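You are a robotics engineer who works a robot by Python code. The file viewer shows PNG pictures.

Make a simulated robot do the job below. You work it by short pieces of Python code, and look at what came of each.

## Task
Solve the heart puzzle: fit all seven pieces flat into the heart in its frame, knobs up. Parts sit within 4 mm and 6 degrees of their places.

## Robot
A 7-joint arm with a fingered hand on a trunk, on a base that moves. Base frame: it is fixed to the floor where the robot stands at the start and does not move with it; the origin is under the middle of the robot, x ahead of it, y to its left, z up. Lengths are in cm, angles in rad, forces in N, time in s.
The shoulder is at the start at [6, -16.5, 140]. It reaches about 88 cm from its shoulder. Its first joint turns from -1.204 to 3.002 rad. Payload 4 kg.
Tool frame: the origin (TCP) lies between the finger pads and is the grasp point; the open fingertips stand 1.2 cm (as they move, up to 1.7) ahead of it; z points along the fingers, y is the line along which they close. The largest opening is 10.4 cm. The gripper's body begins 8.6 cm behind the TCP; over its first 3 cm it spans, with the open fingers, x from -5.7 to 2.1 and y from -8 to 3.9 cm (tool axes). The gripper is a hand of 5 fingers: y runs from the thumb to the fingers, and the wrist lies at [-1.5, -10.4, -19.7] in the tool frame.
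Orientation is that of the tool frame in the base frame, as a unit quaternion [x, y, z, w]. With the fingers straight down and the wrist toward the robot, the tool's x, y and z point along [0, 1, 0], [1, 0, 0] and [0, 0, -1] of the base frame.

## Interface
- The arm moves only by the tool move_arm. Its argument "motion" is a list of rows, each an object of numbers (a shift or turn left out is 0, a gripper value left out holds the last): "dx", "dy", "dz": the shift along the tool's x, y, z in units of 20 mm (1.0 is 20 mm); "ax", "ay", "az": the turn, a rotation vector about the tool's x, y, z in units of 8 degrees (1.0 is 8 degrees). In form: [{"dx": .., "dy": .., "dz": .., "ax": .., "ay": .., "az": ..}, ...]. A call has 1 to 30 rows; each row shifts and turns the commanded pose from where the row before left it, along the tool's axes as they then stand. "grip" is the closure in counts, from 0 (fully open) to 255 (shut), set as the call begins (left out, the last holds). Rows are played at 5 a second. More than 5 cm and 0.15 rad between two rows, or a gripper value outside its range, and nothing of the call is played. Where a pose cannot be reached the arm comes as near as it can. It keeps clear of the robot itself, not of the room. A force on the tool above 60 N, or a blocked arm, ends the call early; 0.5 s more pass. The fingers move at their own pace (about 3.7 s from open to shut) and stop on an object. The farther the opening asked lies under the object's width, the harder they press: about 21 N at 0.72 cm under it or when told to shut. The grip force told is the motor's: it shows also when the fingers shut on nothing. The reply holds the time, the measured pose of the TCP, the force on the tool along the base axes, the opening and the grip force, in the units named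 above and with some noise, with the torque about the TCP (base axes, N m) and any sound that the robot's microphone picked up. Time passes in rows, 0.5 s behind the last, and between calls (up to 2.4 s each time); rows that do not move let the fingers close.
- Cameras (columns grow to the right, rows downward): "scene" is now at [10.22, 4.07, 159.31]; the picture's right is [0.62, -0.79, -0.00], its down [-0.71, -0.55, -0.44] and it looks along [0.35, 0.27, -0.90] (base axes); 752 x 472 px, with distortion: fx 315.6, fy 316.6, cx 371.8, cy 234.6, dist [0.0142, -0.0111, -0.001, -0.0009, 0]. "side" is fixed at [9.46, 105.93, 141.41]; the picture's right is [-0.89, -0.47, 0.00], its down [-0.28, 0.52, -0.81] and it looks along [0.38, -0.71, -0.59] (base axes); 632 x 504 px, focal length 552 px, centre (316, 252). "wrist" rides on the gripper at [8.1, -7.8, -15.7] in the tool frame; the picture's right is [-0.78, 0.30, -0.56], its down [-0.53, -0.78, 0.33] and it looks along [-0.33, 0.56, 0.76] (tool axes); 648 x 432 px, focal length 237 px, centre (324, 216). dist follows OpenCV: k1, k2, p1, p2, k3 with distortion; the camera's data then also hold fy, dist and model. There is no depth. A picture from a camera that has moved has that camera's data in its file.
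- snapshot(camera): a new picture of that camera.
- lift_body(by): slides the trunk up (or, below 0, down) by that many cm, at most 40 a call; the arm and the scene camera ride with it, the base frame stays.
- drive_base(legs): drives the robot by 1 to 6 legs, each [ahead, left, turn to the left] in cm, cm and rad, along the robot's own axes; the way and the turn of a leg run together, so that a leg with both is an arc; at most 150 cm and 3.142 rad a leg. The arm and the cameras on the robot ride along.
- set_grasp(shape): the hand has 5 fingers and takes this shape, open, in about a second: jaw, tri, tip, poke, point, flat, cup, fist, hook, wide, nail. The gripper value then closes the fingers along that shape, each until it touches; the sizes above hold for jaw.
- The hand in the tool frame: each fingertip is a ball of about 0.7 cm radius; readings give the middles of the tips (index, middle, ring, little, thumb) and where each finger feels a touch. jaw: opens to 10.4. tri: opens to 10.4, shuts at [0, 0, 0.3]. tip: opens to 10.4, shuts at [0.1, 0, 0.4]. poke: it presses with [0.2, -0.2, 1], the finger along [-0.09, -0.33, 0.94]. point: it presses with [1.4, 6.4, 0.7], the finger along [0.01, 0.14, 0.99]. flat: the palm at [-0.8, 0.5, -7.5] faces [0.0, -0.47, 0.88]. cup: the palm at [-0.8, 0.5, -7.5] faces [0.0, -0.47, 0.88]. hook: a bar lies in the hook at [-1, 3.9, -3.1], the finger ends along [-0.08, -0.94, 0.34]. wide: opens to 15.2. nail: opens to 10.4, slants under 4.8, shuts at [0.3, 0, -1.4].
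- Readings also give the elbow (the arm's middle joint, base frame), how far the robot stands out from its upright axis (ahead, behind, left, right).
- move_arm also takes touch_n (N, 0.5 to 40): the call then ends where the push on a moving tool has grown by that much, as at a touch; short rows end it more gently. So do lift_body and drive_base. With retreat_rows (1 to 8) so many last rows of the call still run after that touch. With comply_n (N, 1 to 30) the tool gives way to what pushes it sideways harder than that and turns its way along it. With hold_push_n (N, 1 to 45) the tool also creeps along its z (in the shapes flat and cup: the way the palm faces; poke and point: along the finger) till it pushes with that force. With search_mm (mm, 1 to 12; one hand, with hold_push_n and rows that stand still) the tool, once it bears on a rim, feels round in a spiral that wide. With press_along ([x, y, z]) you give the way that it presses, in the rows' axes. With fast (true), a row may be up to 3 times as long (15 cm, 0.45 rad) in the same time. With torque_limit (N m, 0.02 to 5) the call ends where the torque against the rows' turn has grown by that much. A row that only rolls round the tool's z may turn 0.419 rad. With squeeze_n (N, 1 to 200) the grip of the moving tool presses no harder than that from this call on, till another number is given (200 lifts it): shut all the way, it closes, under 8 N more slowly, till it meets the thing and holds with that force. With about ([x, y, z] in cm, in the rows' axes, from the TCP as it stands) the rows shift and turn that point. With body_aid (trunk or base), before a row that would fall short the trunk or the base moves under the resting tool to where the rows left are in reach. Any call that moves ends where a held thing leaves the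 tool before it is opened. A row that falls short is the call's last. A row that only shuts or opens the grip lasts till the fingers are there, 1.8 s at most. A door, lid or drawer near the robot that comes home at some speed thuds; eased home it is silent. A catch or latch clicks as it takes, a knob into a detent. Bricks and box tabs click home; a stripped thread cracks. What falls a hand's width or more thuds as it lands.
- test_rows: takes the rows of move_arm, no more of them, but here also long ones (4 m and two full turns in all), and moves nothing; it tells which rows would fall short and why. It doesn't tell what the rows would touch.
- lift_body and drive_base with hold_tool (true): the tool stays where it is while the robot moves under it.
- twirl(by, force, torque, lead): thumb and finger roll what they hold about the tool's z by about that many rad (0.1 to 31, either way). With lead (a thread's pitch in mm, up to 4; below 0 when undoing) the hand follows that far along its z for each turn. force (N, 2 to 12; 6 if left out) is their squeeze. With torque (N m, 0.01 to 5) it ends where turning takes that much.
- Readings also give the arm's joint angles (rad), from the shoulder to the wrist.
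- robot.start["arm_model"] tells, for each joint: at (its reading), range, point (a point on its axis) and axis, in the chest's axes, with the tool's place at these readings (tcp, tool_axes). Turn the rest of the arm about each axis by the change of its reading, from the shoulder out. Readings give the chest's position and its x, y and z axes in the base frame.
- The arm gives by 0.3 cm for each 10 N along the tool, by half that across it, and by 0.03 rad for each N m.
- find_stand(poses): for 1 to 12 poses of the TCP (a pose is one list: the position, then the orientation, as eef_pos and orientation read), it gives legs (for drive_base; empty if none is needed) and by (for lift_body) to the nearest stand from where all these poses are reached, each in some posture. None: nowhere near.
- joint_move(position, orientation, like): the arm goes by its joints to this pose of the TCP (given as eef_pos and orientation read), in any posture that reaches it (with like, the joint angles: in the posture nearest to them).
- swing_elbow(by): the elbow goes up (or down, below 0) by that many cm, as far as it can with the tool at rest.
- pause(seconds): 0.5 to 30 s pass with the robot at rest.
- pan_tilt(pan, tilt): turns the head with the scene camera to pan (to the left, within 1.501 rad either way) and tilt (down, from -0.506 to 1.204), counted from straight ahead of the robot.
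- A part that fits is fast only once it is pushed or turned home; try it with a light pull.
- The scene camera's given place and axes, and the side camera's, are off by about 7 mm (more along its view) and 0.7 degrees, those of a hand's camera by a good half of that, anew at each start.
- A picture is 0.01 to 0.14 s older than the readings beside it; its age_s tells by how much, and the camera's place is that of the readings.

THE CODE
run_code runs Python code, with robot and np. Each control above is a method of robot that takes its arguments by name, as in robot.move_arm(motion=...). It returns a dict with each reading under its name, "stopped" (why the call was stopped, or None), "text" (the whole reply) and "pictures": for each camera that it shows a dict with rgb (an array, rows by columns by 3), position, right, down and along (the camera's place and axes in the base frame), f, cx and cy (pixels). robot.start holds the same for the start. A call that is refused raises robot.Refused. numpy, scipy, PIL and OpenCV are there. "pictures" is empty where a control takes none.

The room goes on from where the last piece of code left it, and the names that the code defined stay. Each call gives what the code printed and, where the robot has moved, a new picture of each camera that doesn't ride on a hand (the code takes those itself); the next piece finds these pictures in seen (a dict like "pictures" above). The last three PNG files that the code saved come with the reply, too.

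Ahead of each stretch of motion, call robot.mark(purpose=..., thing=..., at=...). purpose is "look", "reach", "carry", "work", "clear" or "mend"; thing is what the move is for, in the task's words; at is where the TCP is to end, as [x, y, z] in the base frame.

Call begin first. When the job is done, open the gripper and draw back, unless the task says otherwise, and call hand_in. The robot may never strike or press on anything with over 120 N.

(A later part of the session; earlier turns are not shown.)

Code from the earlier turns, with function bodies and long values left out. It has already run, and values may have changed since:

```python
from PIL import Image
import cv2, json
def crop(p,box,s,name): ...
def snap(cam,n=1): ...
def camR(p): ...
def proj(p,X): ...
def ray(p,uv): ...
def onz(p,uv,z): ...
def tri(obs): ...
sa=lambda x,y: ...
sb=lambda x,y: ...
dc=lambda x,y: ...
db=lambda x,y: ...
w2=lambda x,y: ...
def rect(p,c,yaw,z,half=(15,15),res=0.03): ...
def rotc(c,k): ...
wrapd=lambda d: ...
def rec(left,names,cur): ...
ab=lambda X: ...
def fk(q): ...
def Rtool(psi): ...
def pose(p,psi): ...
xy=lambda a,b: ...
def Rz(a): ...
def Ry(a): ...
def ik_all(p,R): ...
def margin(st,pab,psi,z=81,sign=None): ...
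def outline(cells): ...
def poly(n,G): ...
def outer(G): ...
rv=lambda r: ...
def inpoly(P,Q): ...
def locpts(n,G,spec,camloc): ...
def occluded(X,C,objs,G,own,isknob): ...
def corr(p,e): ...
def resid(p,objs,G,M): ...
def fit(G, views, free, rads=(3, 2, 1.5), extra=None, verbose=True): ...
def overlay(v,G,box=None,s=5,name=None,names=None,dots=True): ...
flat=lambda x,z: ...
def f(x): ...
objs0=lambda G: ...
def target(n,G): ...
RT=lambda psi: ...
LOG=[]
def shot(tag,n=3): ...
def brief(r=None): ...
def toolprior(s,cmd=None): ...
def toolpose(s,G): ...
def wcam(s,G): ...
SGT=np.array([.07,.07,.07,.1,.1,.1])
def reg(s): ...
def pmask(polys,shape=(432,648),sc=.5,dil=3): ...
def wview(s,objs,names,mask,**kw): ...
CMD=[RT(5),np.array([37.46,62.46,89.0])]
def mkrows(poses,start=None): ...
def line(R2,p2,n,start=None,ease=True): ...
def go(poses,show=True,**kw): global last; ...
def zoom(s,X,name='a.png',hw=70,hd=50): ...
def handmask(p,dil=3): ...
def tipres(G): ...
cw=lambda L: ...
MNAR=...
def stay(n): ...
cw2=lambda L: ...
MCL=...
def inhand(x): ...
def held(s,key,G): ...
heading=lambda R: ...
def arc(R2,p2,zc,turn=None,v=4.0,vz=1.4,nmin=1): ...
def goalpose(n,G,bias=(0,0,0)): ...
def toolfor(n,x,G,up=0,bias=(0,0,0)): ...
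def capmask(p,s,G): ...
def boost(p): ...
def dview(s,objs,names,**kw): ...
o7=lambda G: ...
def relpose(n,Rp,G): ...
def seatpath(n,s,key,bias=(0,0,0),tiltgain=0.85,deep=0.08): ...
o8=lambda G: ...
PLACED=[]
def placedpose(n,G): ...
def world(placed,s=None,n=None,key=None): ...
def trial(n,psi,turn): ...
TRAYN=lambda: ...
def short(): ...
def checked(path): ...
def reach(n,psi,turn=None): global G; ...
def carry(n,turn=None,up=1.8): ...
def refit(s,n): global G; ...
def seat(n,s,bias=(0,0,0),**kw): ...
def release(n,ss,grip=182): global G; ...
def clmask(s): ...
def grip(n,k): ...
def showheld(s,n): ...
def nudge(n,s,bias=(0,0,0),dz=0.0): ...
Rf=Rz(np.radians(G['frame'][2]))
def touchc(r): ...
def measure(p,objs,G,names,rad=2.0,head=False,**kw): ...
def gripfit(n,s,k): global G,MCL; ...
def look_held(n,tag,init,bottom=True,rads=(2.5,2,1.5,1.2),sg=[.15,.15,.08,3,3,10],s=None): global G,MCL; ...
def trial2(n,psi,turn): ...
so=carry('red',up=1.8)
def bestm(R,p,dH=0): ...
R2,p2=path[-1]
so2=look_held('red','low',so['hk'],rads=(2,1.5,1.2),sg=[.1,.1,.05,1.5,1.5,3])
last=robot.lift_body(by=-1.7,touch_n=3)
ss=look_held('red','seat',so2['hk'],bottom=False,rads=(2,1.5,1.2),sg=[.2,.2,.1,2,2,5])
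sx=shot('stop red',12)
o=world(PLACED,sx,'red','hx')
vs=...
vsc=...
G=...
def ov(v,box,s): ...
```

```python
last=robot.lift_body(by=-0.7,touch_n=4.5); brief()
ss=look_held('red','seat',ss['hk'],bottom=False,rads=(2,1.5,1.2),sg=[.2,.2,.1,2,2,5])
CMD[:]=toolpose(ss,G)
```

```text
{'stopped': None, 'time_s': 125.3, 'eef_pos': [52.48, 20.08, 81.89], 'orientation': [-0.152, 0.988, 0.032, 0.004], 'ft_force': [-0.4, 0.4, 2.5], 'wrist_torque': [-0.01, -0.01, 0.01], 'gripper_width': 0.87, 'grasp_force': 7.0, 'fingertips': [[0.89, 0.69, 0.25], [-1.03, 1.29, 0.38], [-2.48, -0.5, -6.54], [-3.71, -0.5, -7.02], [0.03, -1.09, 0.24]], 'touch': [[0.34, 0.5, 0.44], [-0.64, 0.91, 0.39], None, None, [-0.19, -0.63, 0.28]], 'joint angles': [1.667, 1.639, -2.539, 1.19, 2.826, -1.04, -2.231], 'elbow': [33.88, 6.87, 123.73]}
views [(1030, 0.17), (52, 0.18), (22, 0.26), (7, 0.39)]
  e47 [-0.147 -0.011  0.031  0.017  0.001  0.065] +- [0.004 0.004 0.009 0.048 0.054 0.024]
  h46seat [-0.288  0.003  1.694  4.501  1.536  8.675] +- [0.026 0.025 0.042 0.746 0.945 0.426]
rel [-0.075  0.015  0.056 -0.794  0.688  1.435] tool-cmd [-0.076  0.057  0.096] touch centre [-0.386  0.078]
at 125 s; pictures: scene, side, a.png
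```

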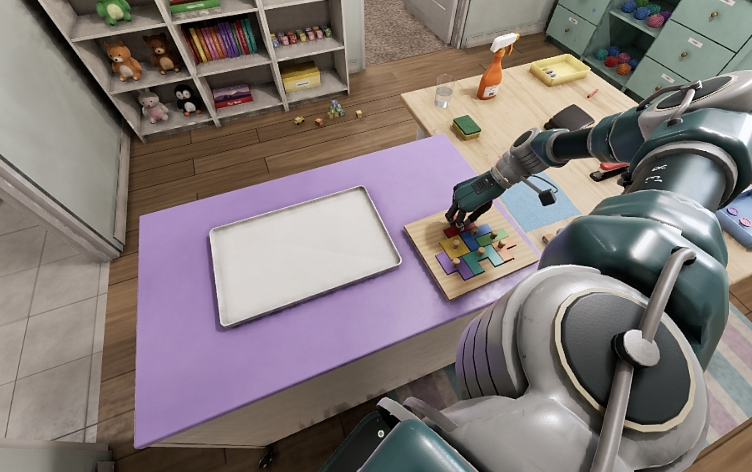

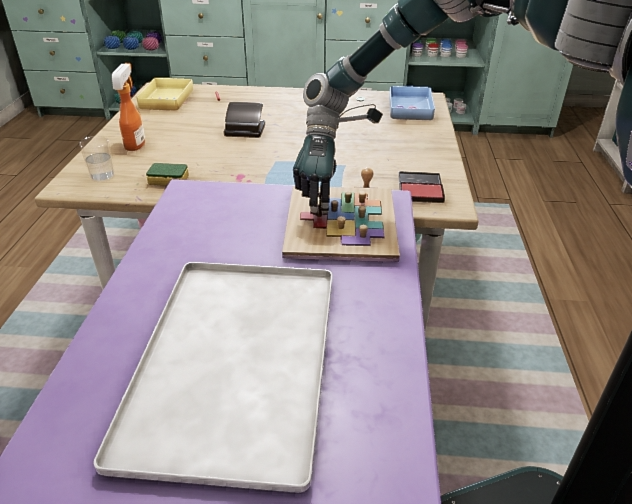

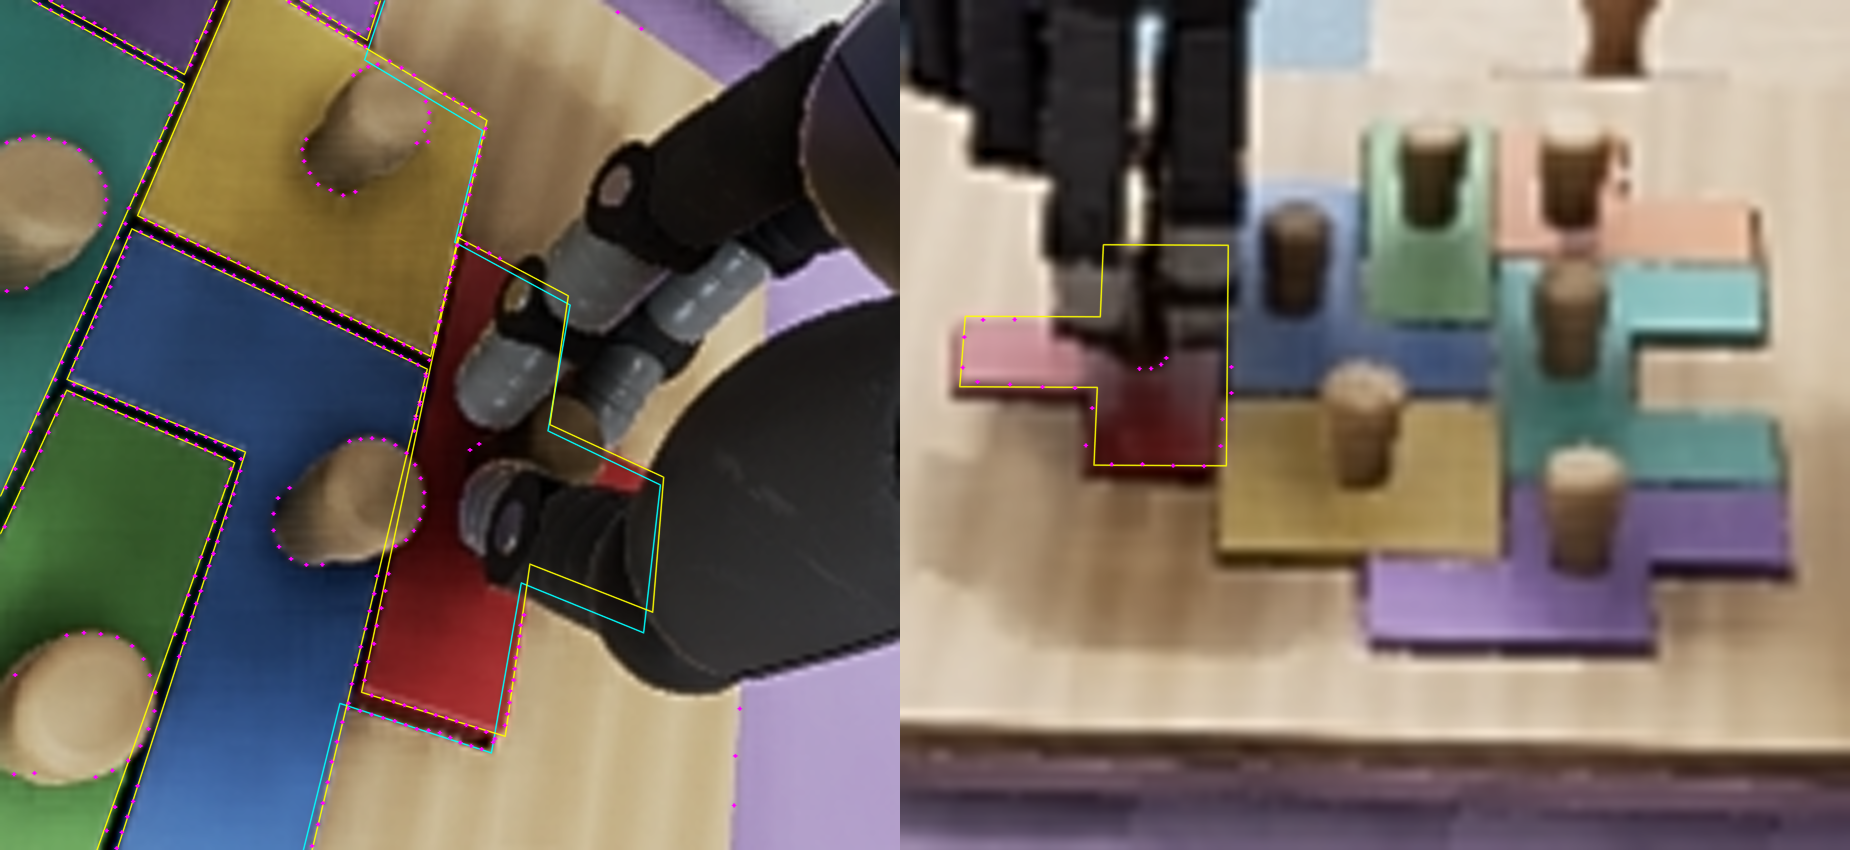

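```python
sr=release('red',ss,grip=182)
end=CMD[1]+Rf@[-2,6,13]
path=[(CMD[0],CMD[1]+Rf@[-2*f,6*f,z]) for z,f in((0.6,0),(1.8,0),(3.4,0),(5.4,0.03),(7.6,.15),(9.7,.38),(11.4,.66),(12.5,.88),(13,1))]
checked(path)
robot.mark(purpose='clear',thing='heart puzzle',at=end.tolist())
go(path,show=False); short()
sf=shot('final',8)
v=wview(sf,world(PLACED),['frame']+PLACED,MNAR,bottom=False); d=dview(sf,world(PLACED),['frame']+PLACED,bottom=False)
G=fit(G,[v],{sf['key']:(0,SGT*2)},rads=(2,1.5))
fr={sf['key']:(0,SGT*2)}
for m in PLACED: fr['p_'+m]=(None,[.3,.3,.3,3,3,3])
GF=fit(G,[v,d],fr,rads=(1.5,1.0))
Image.fromarray(sf['W']['rgb']).crop((100,130,420,420)).resize((1120,1015),Image.BICUBIC).save('a.png')
crop(sf['D'],(270,175,410,270),8,'b.png')
```

```text
dev [0.041 0.111 0.15 ] [-0.048 -0.064 -0.056] stopped: None
{'time_s': 127.7, 'ft_force': [0.5, -0.1, -0.5], 'gripper_width': 3.02, 'grasp_force': 0.1, 'touch': None, 'joint angles': [1.667, 1.648, -2.525, 1.203, 2.806, -1.037, -2.217], 'elbow': [33.78, 6.47, 123.58]} []
views [(1008, 0.17), (289, 0.29)]
  e48 [-0.131  0.039  0.004 -0.122  0.011  0.084] +- [0.007 0.007 0.011 0.059 0.057 0.036]
  p_purple [-0.069  0.068  0.002 -0.     0.001  0.439] +- [0.014 0.011 0.005 0.01  0.01  0.19 ]
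  p_yellow [0.026 0.063 0.01  0.    0.001 0.448] +- [0.013 0.011 0.005 0.01  0.01  0.273]
  p_blue [ 0.083 -0.006 -0.006  0.001 -0.001  0.36 ] +- [0.009 0.011 0.005 0.01  0.01  0.144]
  p_green [ 0.041 -0.003 -0.003  0.001 -0.    -1.342] +- [0.009 0.01  0.005 0.01  0.01  0.146]
  p_teal [-0.078  0.067  0.006  0.     0.     0.178] +- [0.007 0.007 0.005 0.01  0.01  0.104]
  p_orange [ 0.14   0.156  0.004 -0.     0.    -1.181] +- [0.007 0.007 0.005 0.01  0.01  0.17 ]
  p_red [-0.09   0.109  0.002 -0.     0.     0.493] +- [0.017 0.015 0.019 0.01  0.01  0.273]
  dev [-0.037  0.023 -0.01 ] [-0.049 -0.067  0.057] stopped: None
{'time_s': 130.6, 'ft_force': [-0.1, -0.2, 0.1], 'gripper_width': 3.02, 'grasp_force': 0.0, 'touch': None, 'joint angles': [1.538, 1.965, -1.878, 1.684, 2.3, -1.152, -1.637], 'elbow': [25.29, 0.6, 124.81]} []
views [(853, 0.19)]
  e49 [-0.051  0.004 -0.017 -0.175  0.044  0.028] +- [0.027 0.027 0.016 0.103 0.1   0.033]
views [(777, 0.14), (499, 0.2)]
  e49 [-0.033 -0.044  0.052 -0.105  0.064 -0.015] +- [0.035 0.039 0.023 0.131 0.119 0.054]
  p_purple [-0.051  0.069  0.01   0.728  0.761  0.717] +- [0.018 0.016 0.025 0.631 0.532 0.308]
  p_yellow [0.02  0.037 0.029 0.713 0.459 0.56 ] +- [0.021 0.019 0.029 0.635 0.864 0.538]
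  p_blue [ 0.07  -0.037  0.043  0.355 -0.801  0.524] +- [0.018 0.016 0.038 0.497 0.75  0.238]
  p_green [ 0.013 -0.078  0.081 -1.097  0.21  -1.588] +- [0.021 0.02  0.056 0.811 1.048 0.484]
  p_teal [-0.127  0.039  0.013  0.039  1.383  0.051] +- [0.011 0.014 0.038 0.511 0.948 0.157]
  p_orange [ 0.133  0.151  0.055  1.744  0.656 -0.885] +- [0.012 0.022 0.046 0.704 0.587 0.395]
  p_red [-0.009  0.007  0.062  1.458 -0.112  2.113] +- [0.023 0.02  0.041 0.663 0.643 0.339]
at 131 s; pictures: scene, side, c.png, a.png, b.png
```

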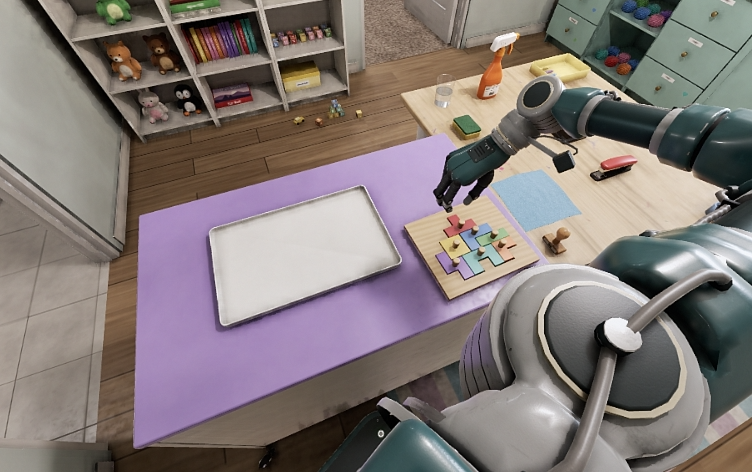

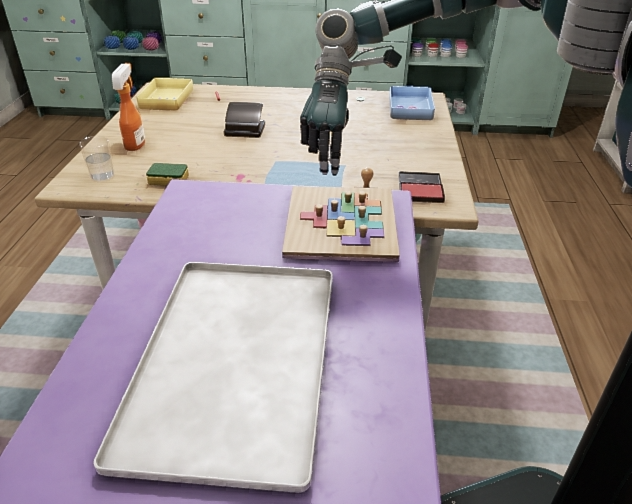

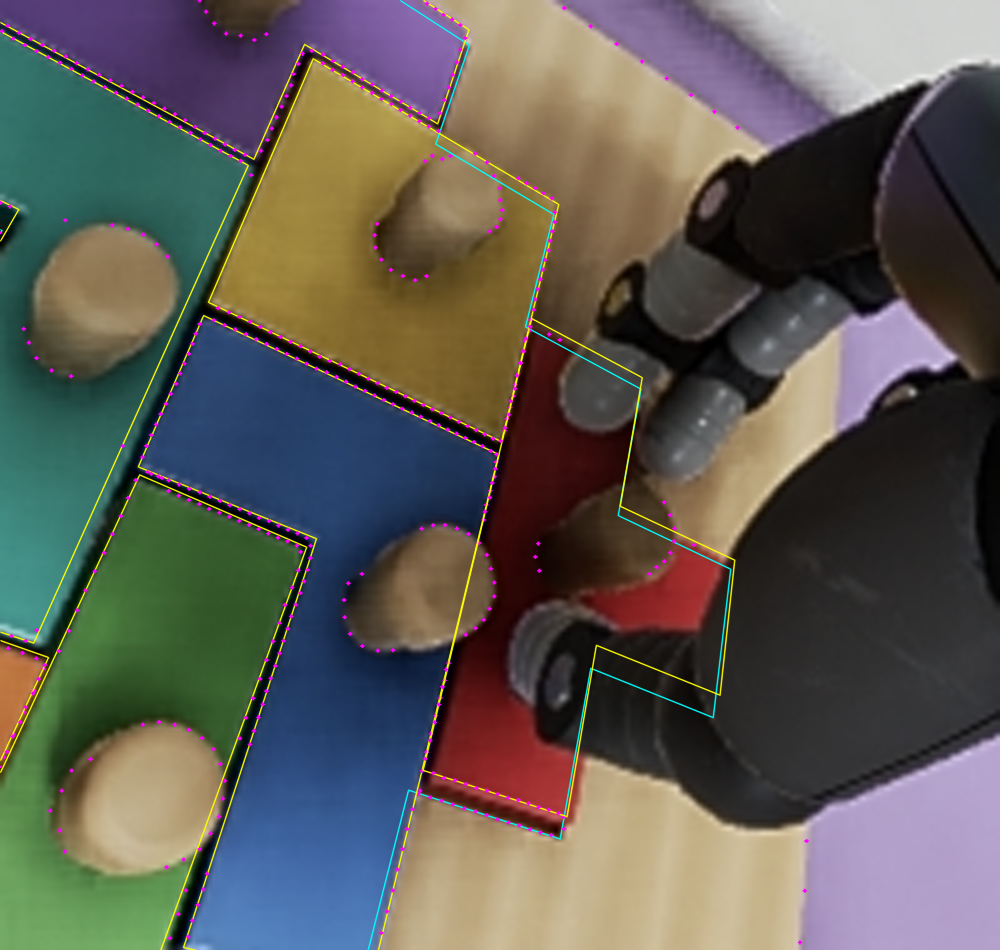

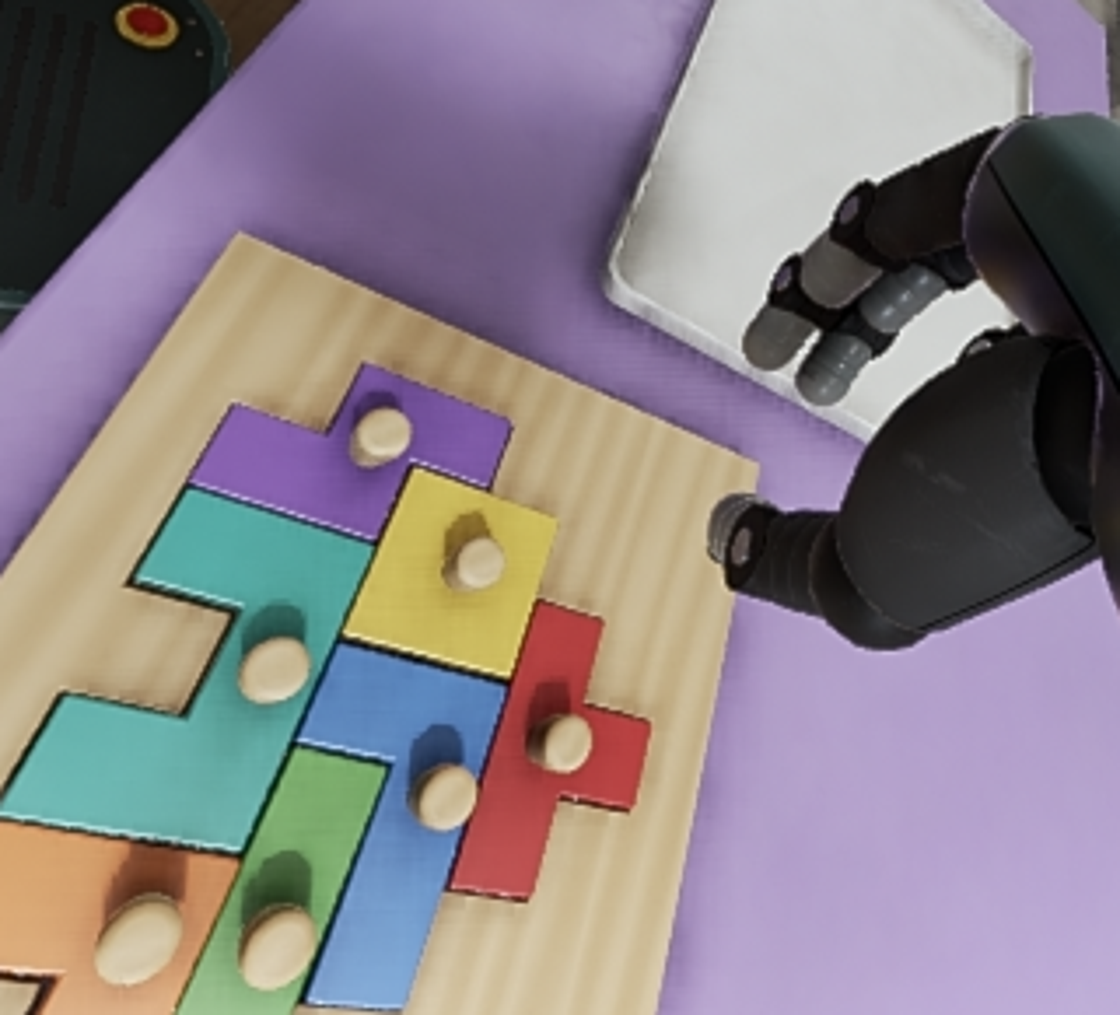

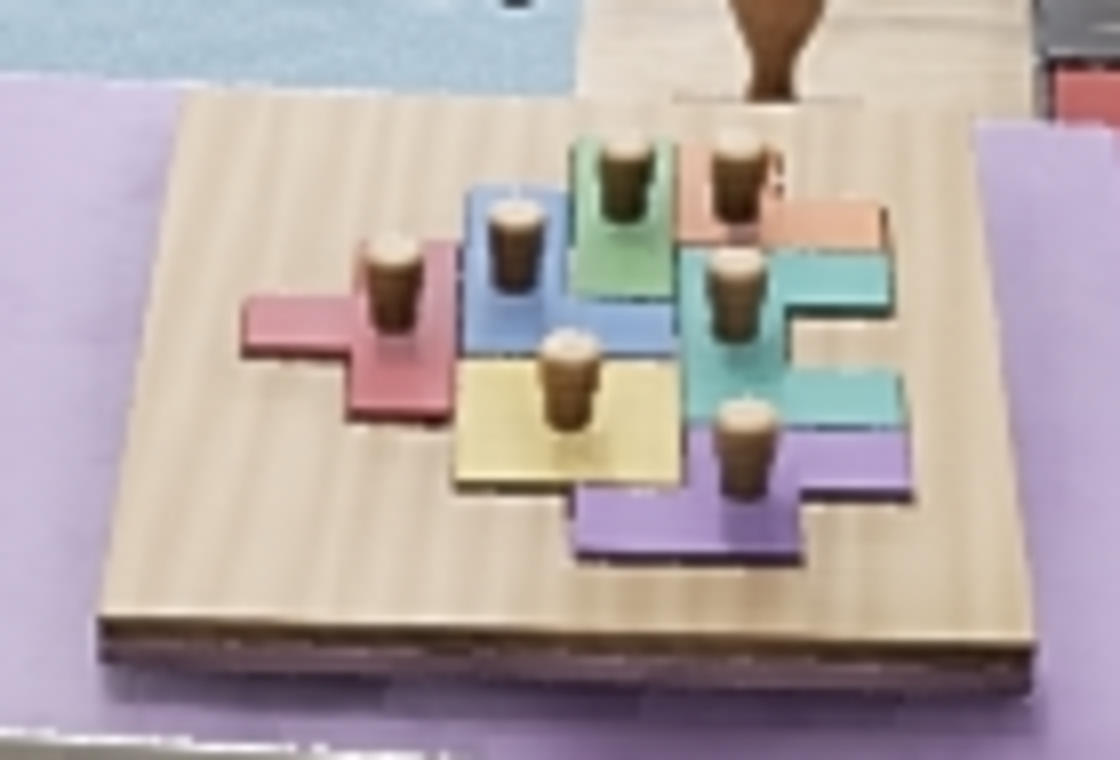

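```python
end=CMD[1]+Rf@[-6,8,3]
path=checked(line(CMD[0],end,11))
robot.mark(purpose='clear',thing='heart puzzle',at=end.tolist())
go(path,show=False,grip=0); short()
sf=shot('end',4); crop(sf['D'],(270,175,410,270),7,'b.png')
```

```text
dev [-0.135  0.187  0.14 ] [ 0.064 -0.05   0.057] stopped: None
{'time_s': 133.1, 'ft_force': [-0.1, -0.3, -1.1], 'gripper_width': 9.84, 'grasp_force': 0.1, 'touch': None, 'joint angles': [1.457, 2.121, -1.775, 2.094, 2.192, -1.019, -1.393], 'elbow': [20.37, -1.48, 126.68]} []
at 133 s; pictures: scene, side, b.png
```

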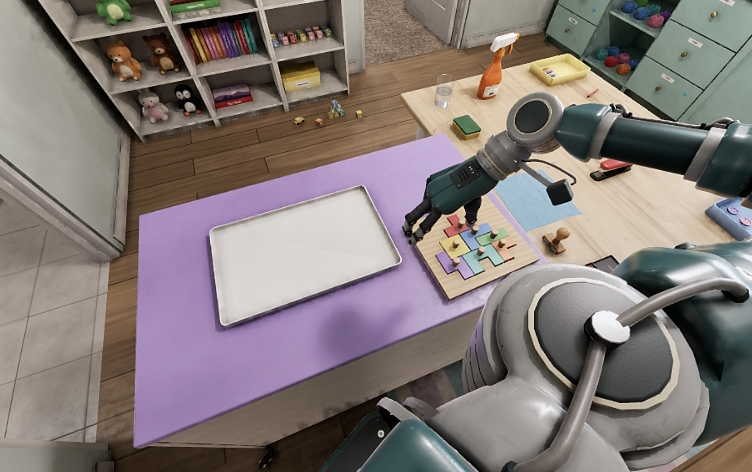

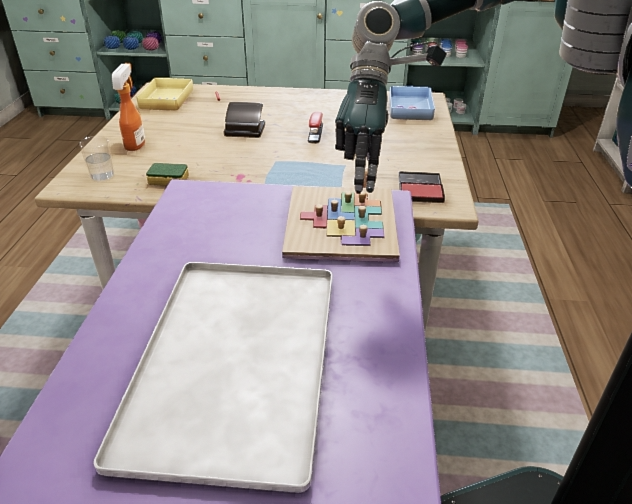

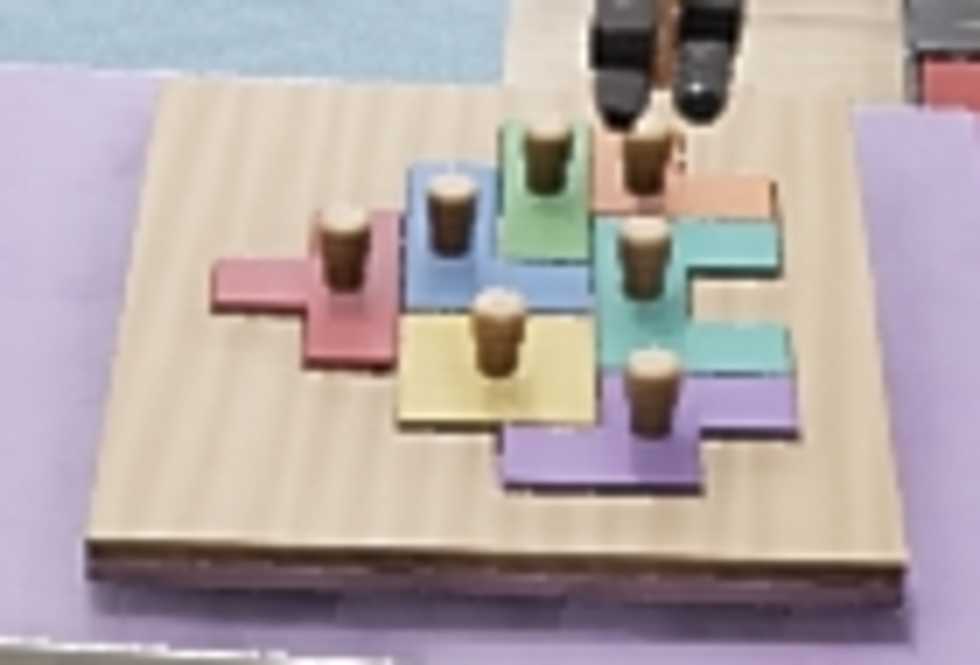

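Request:
hand_in()

```text
Handed in.
```

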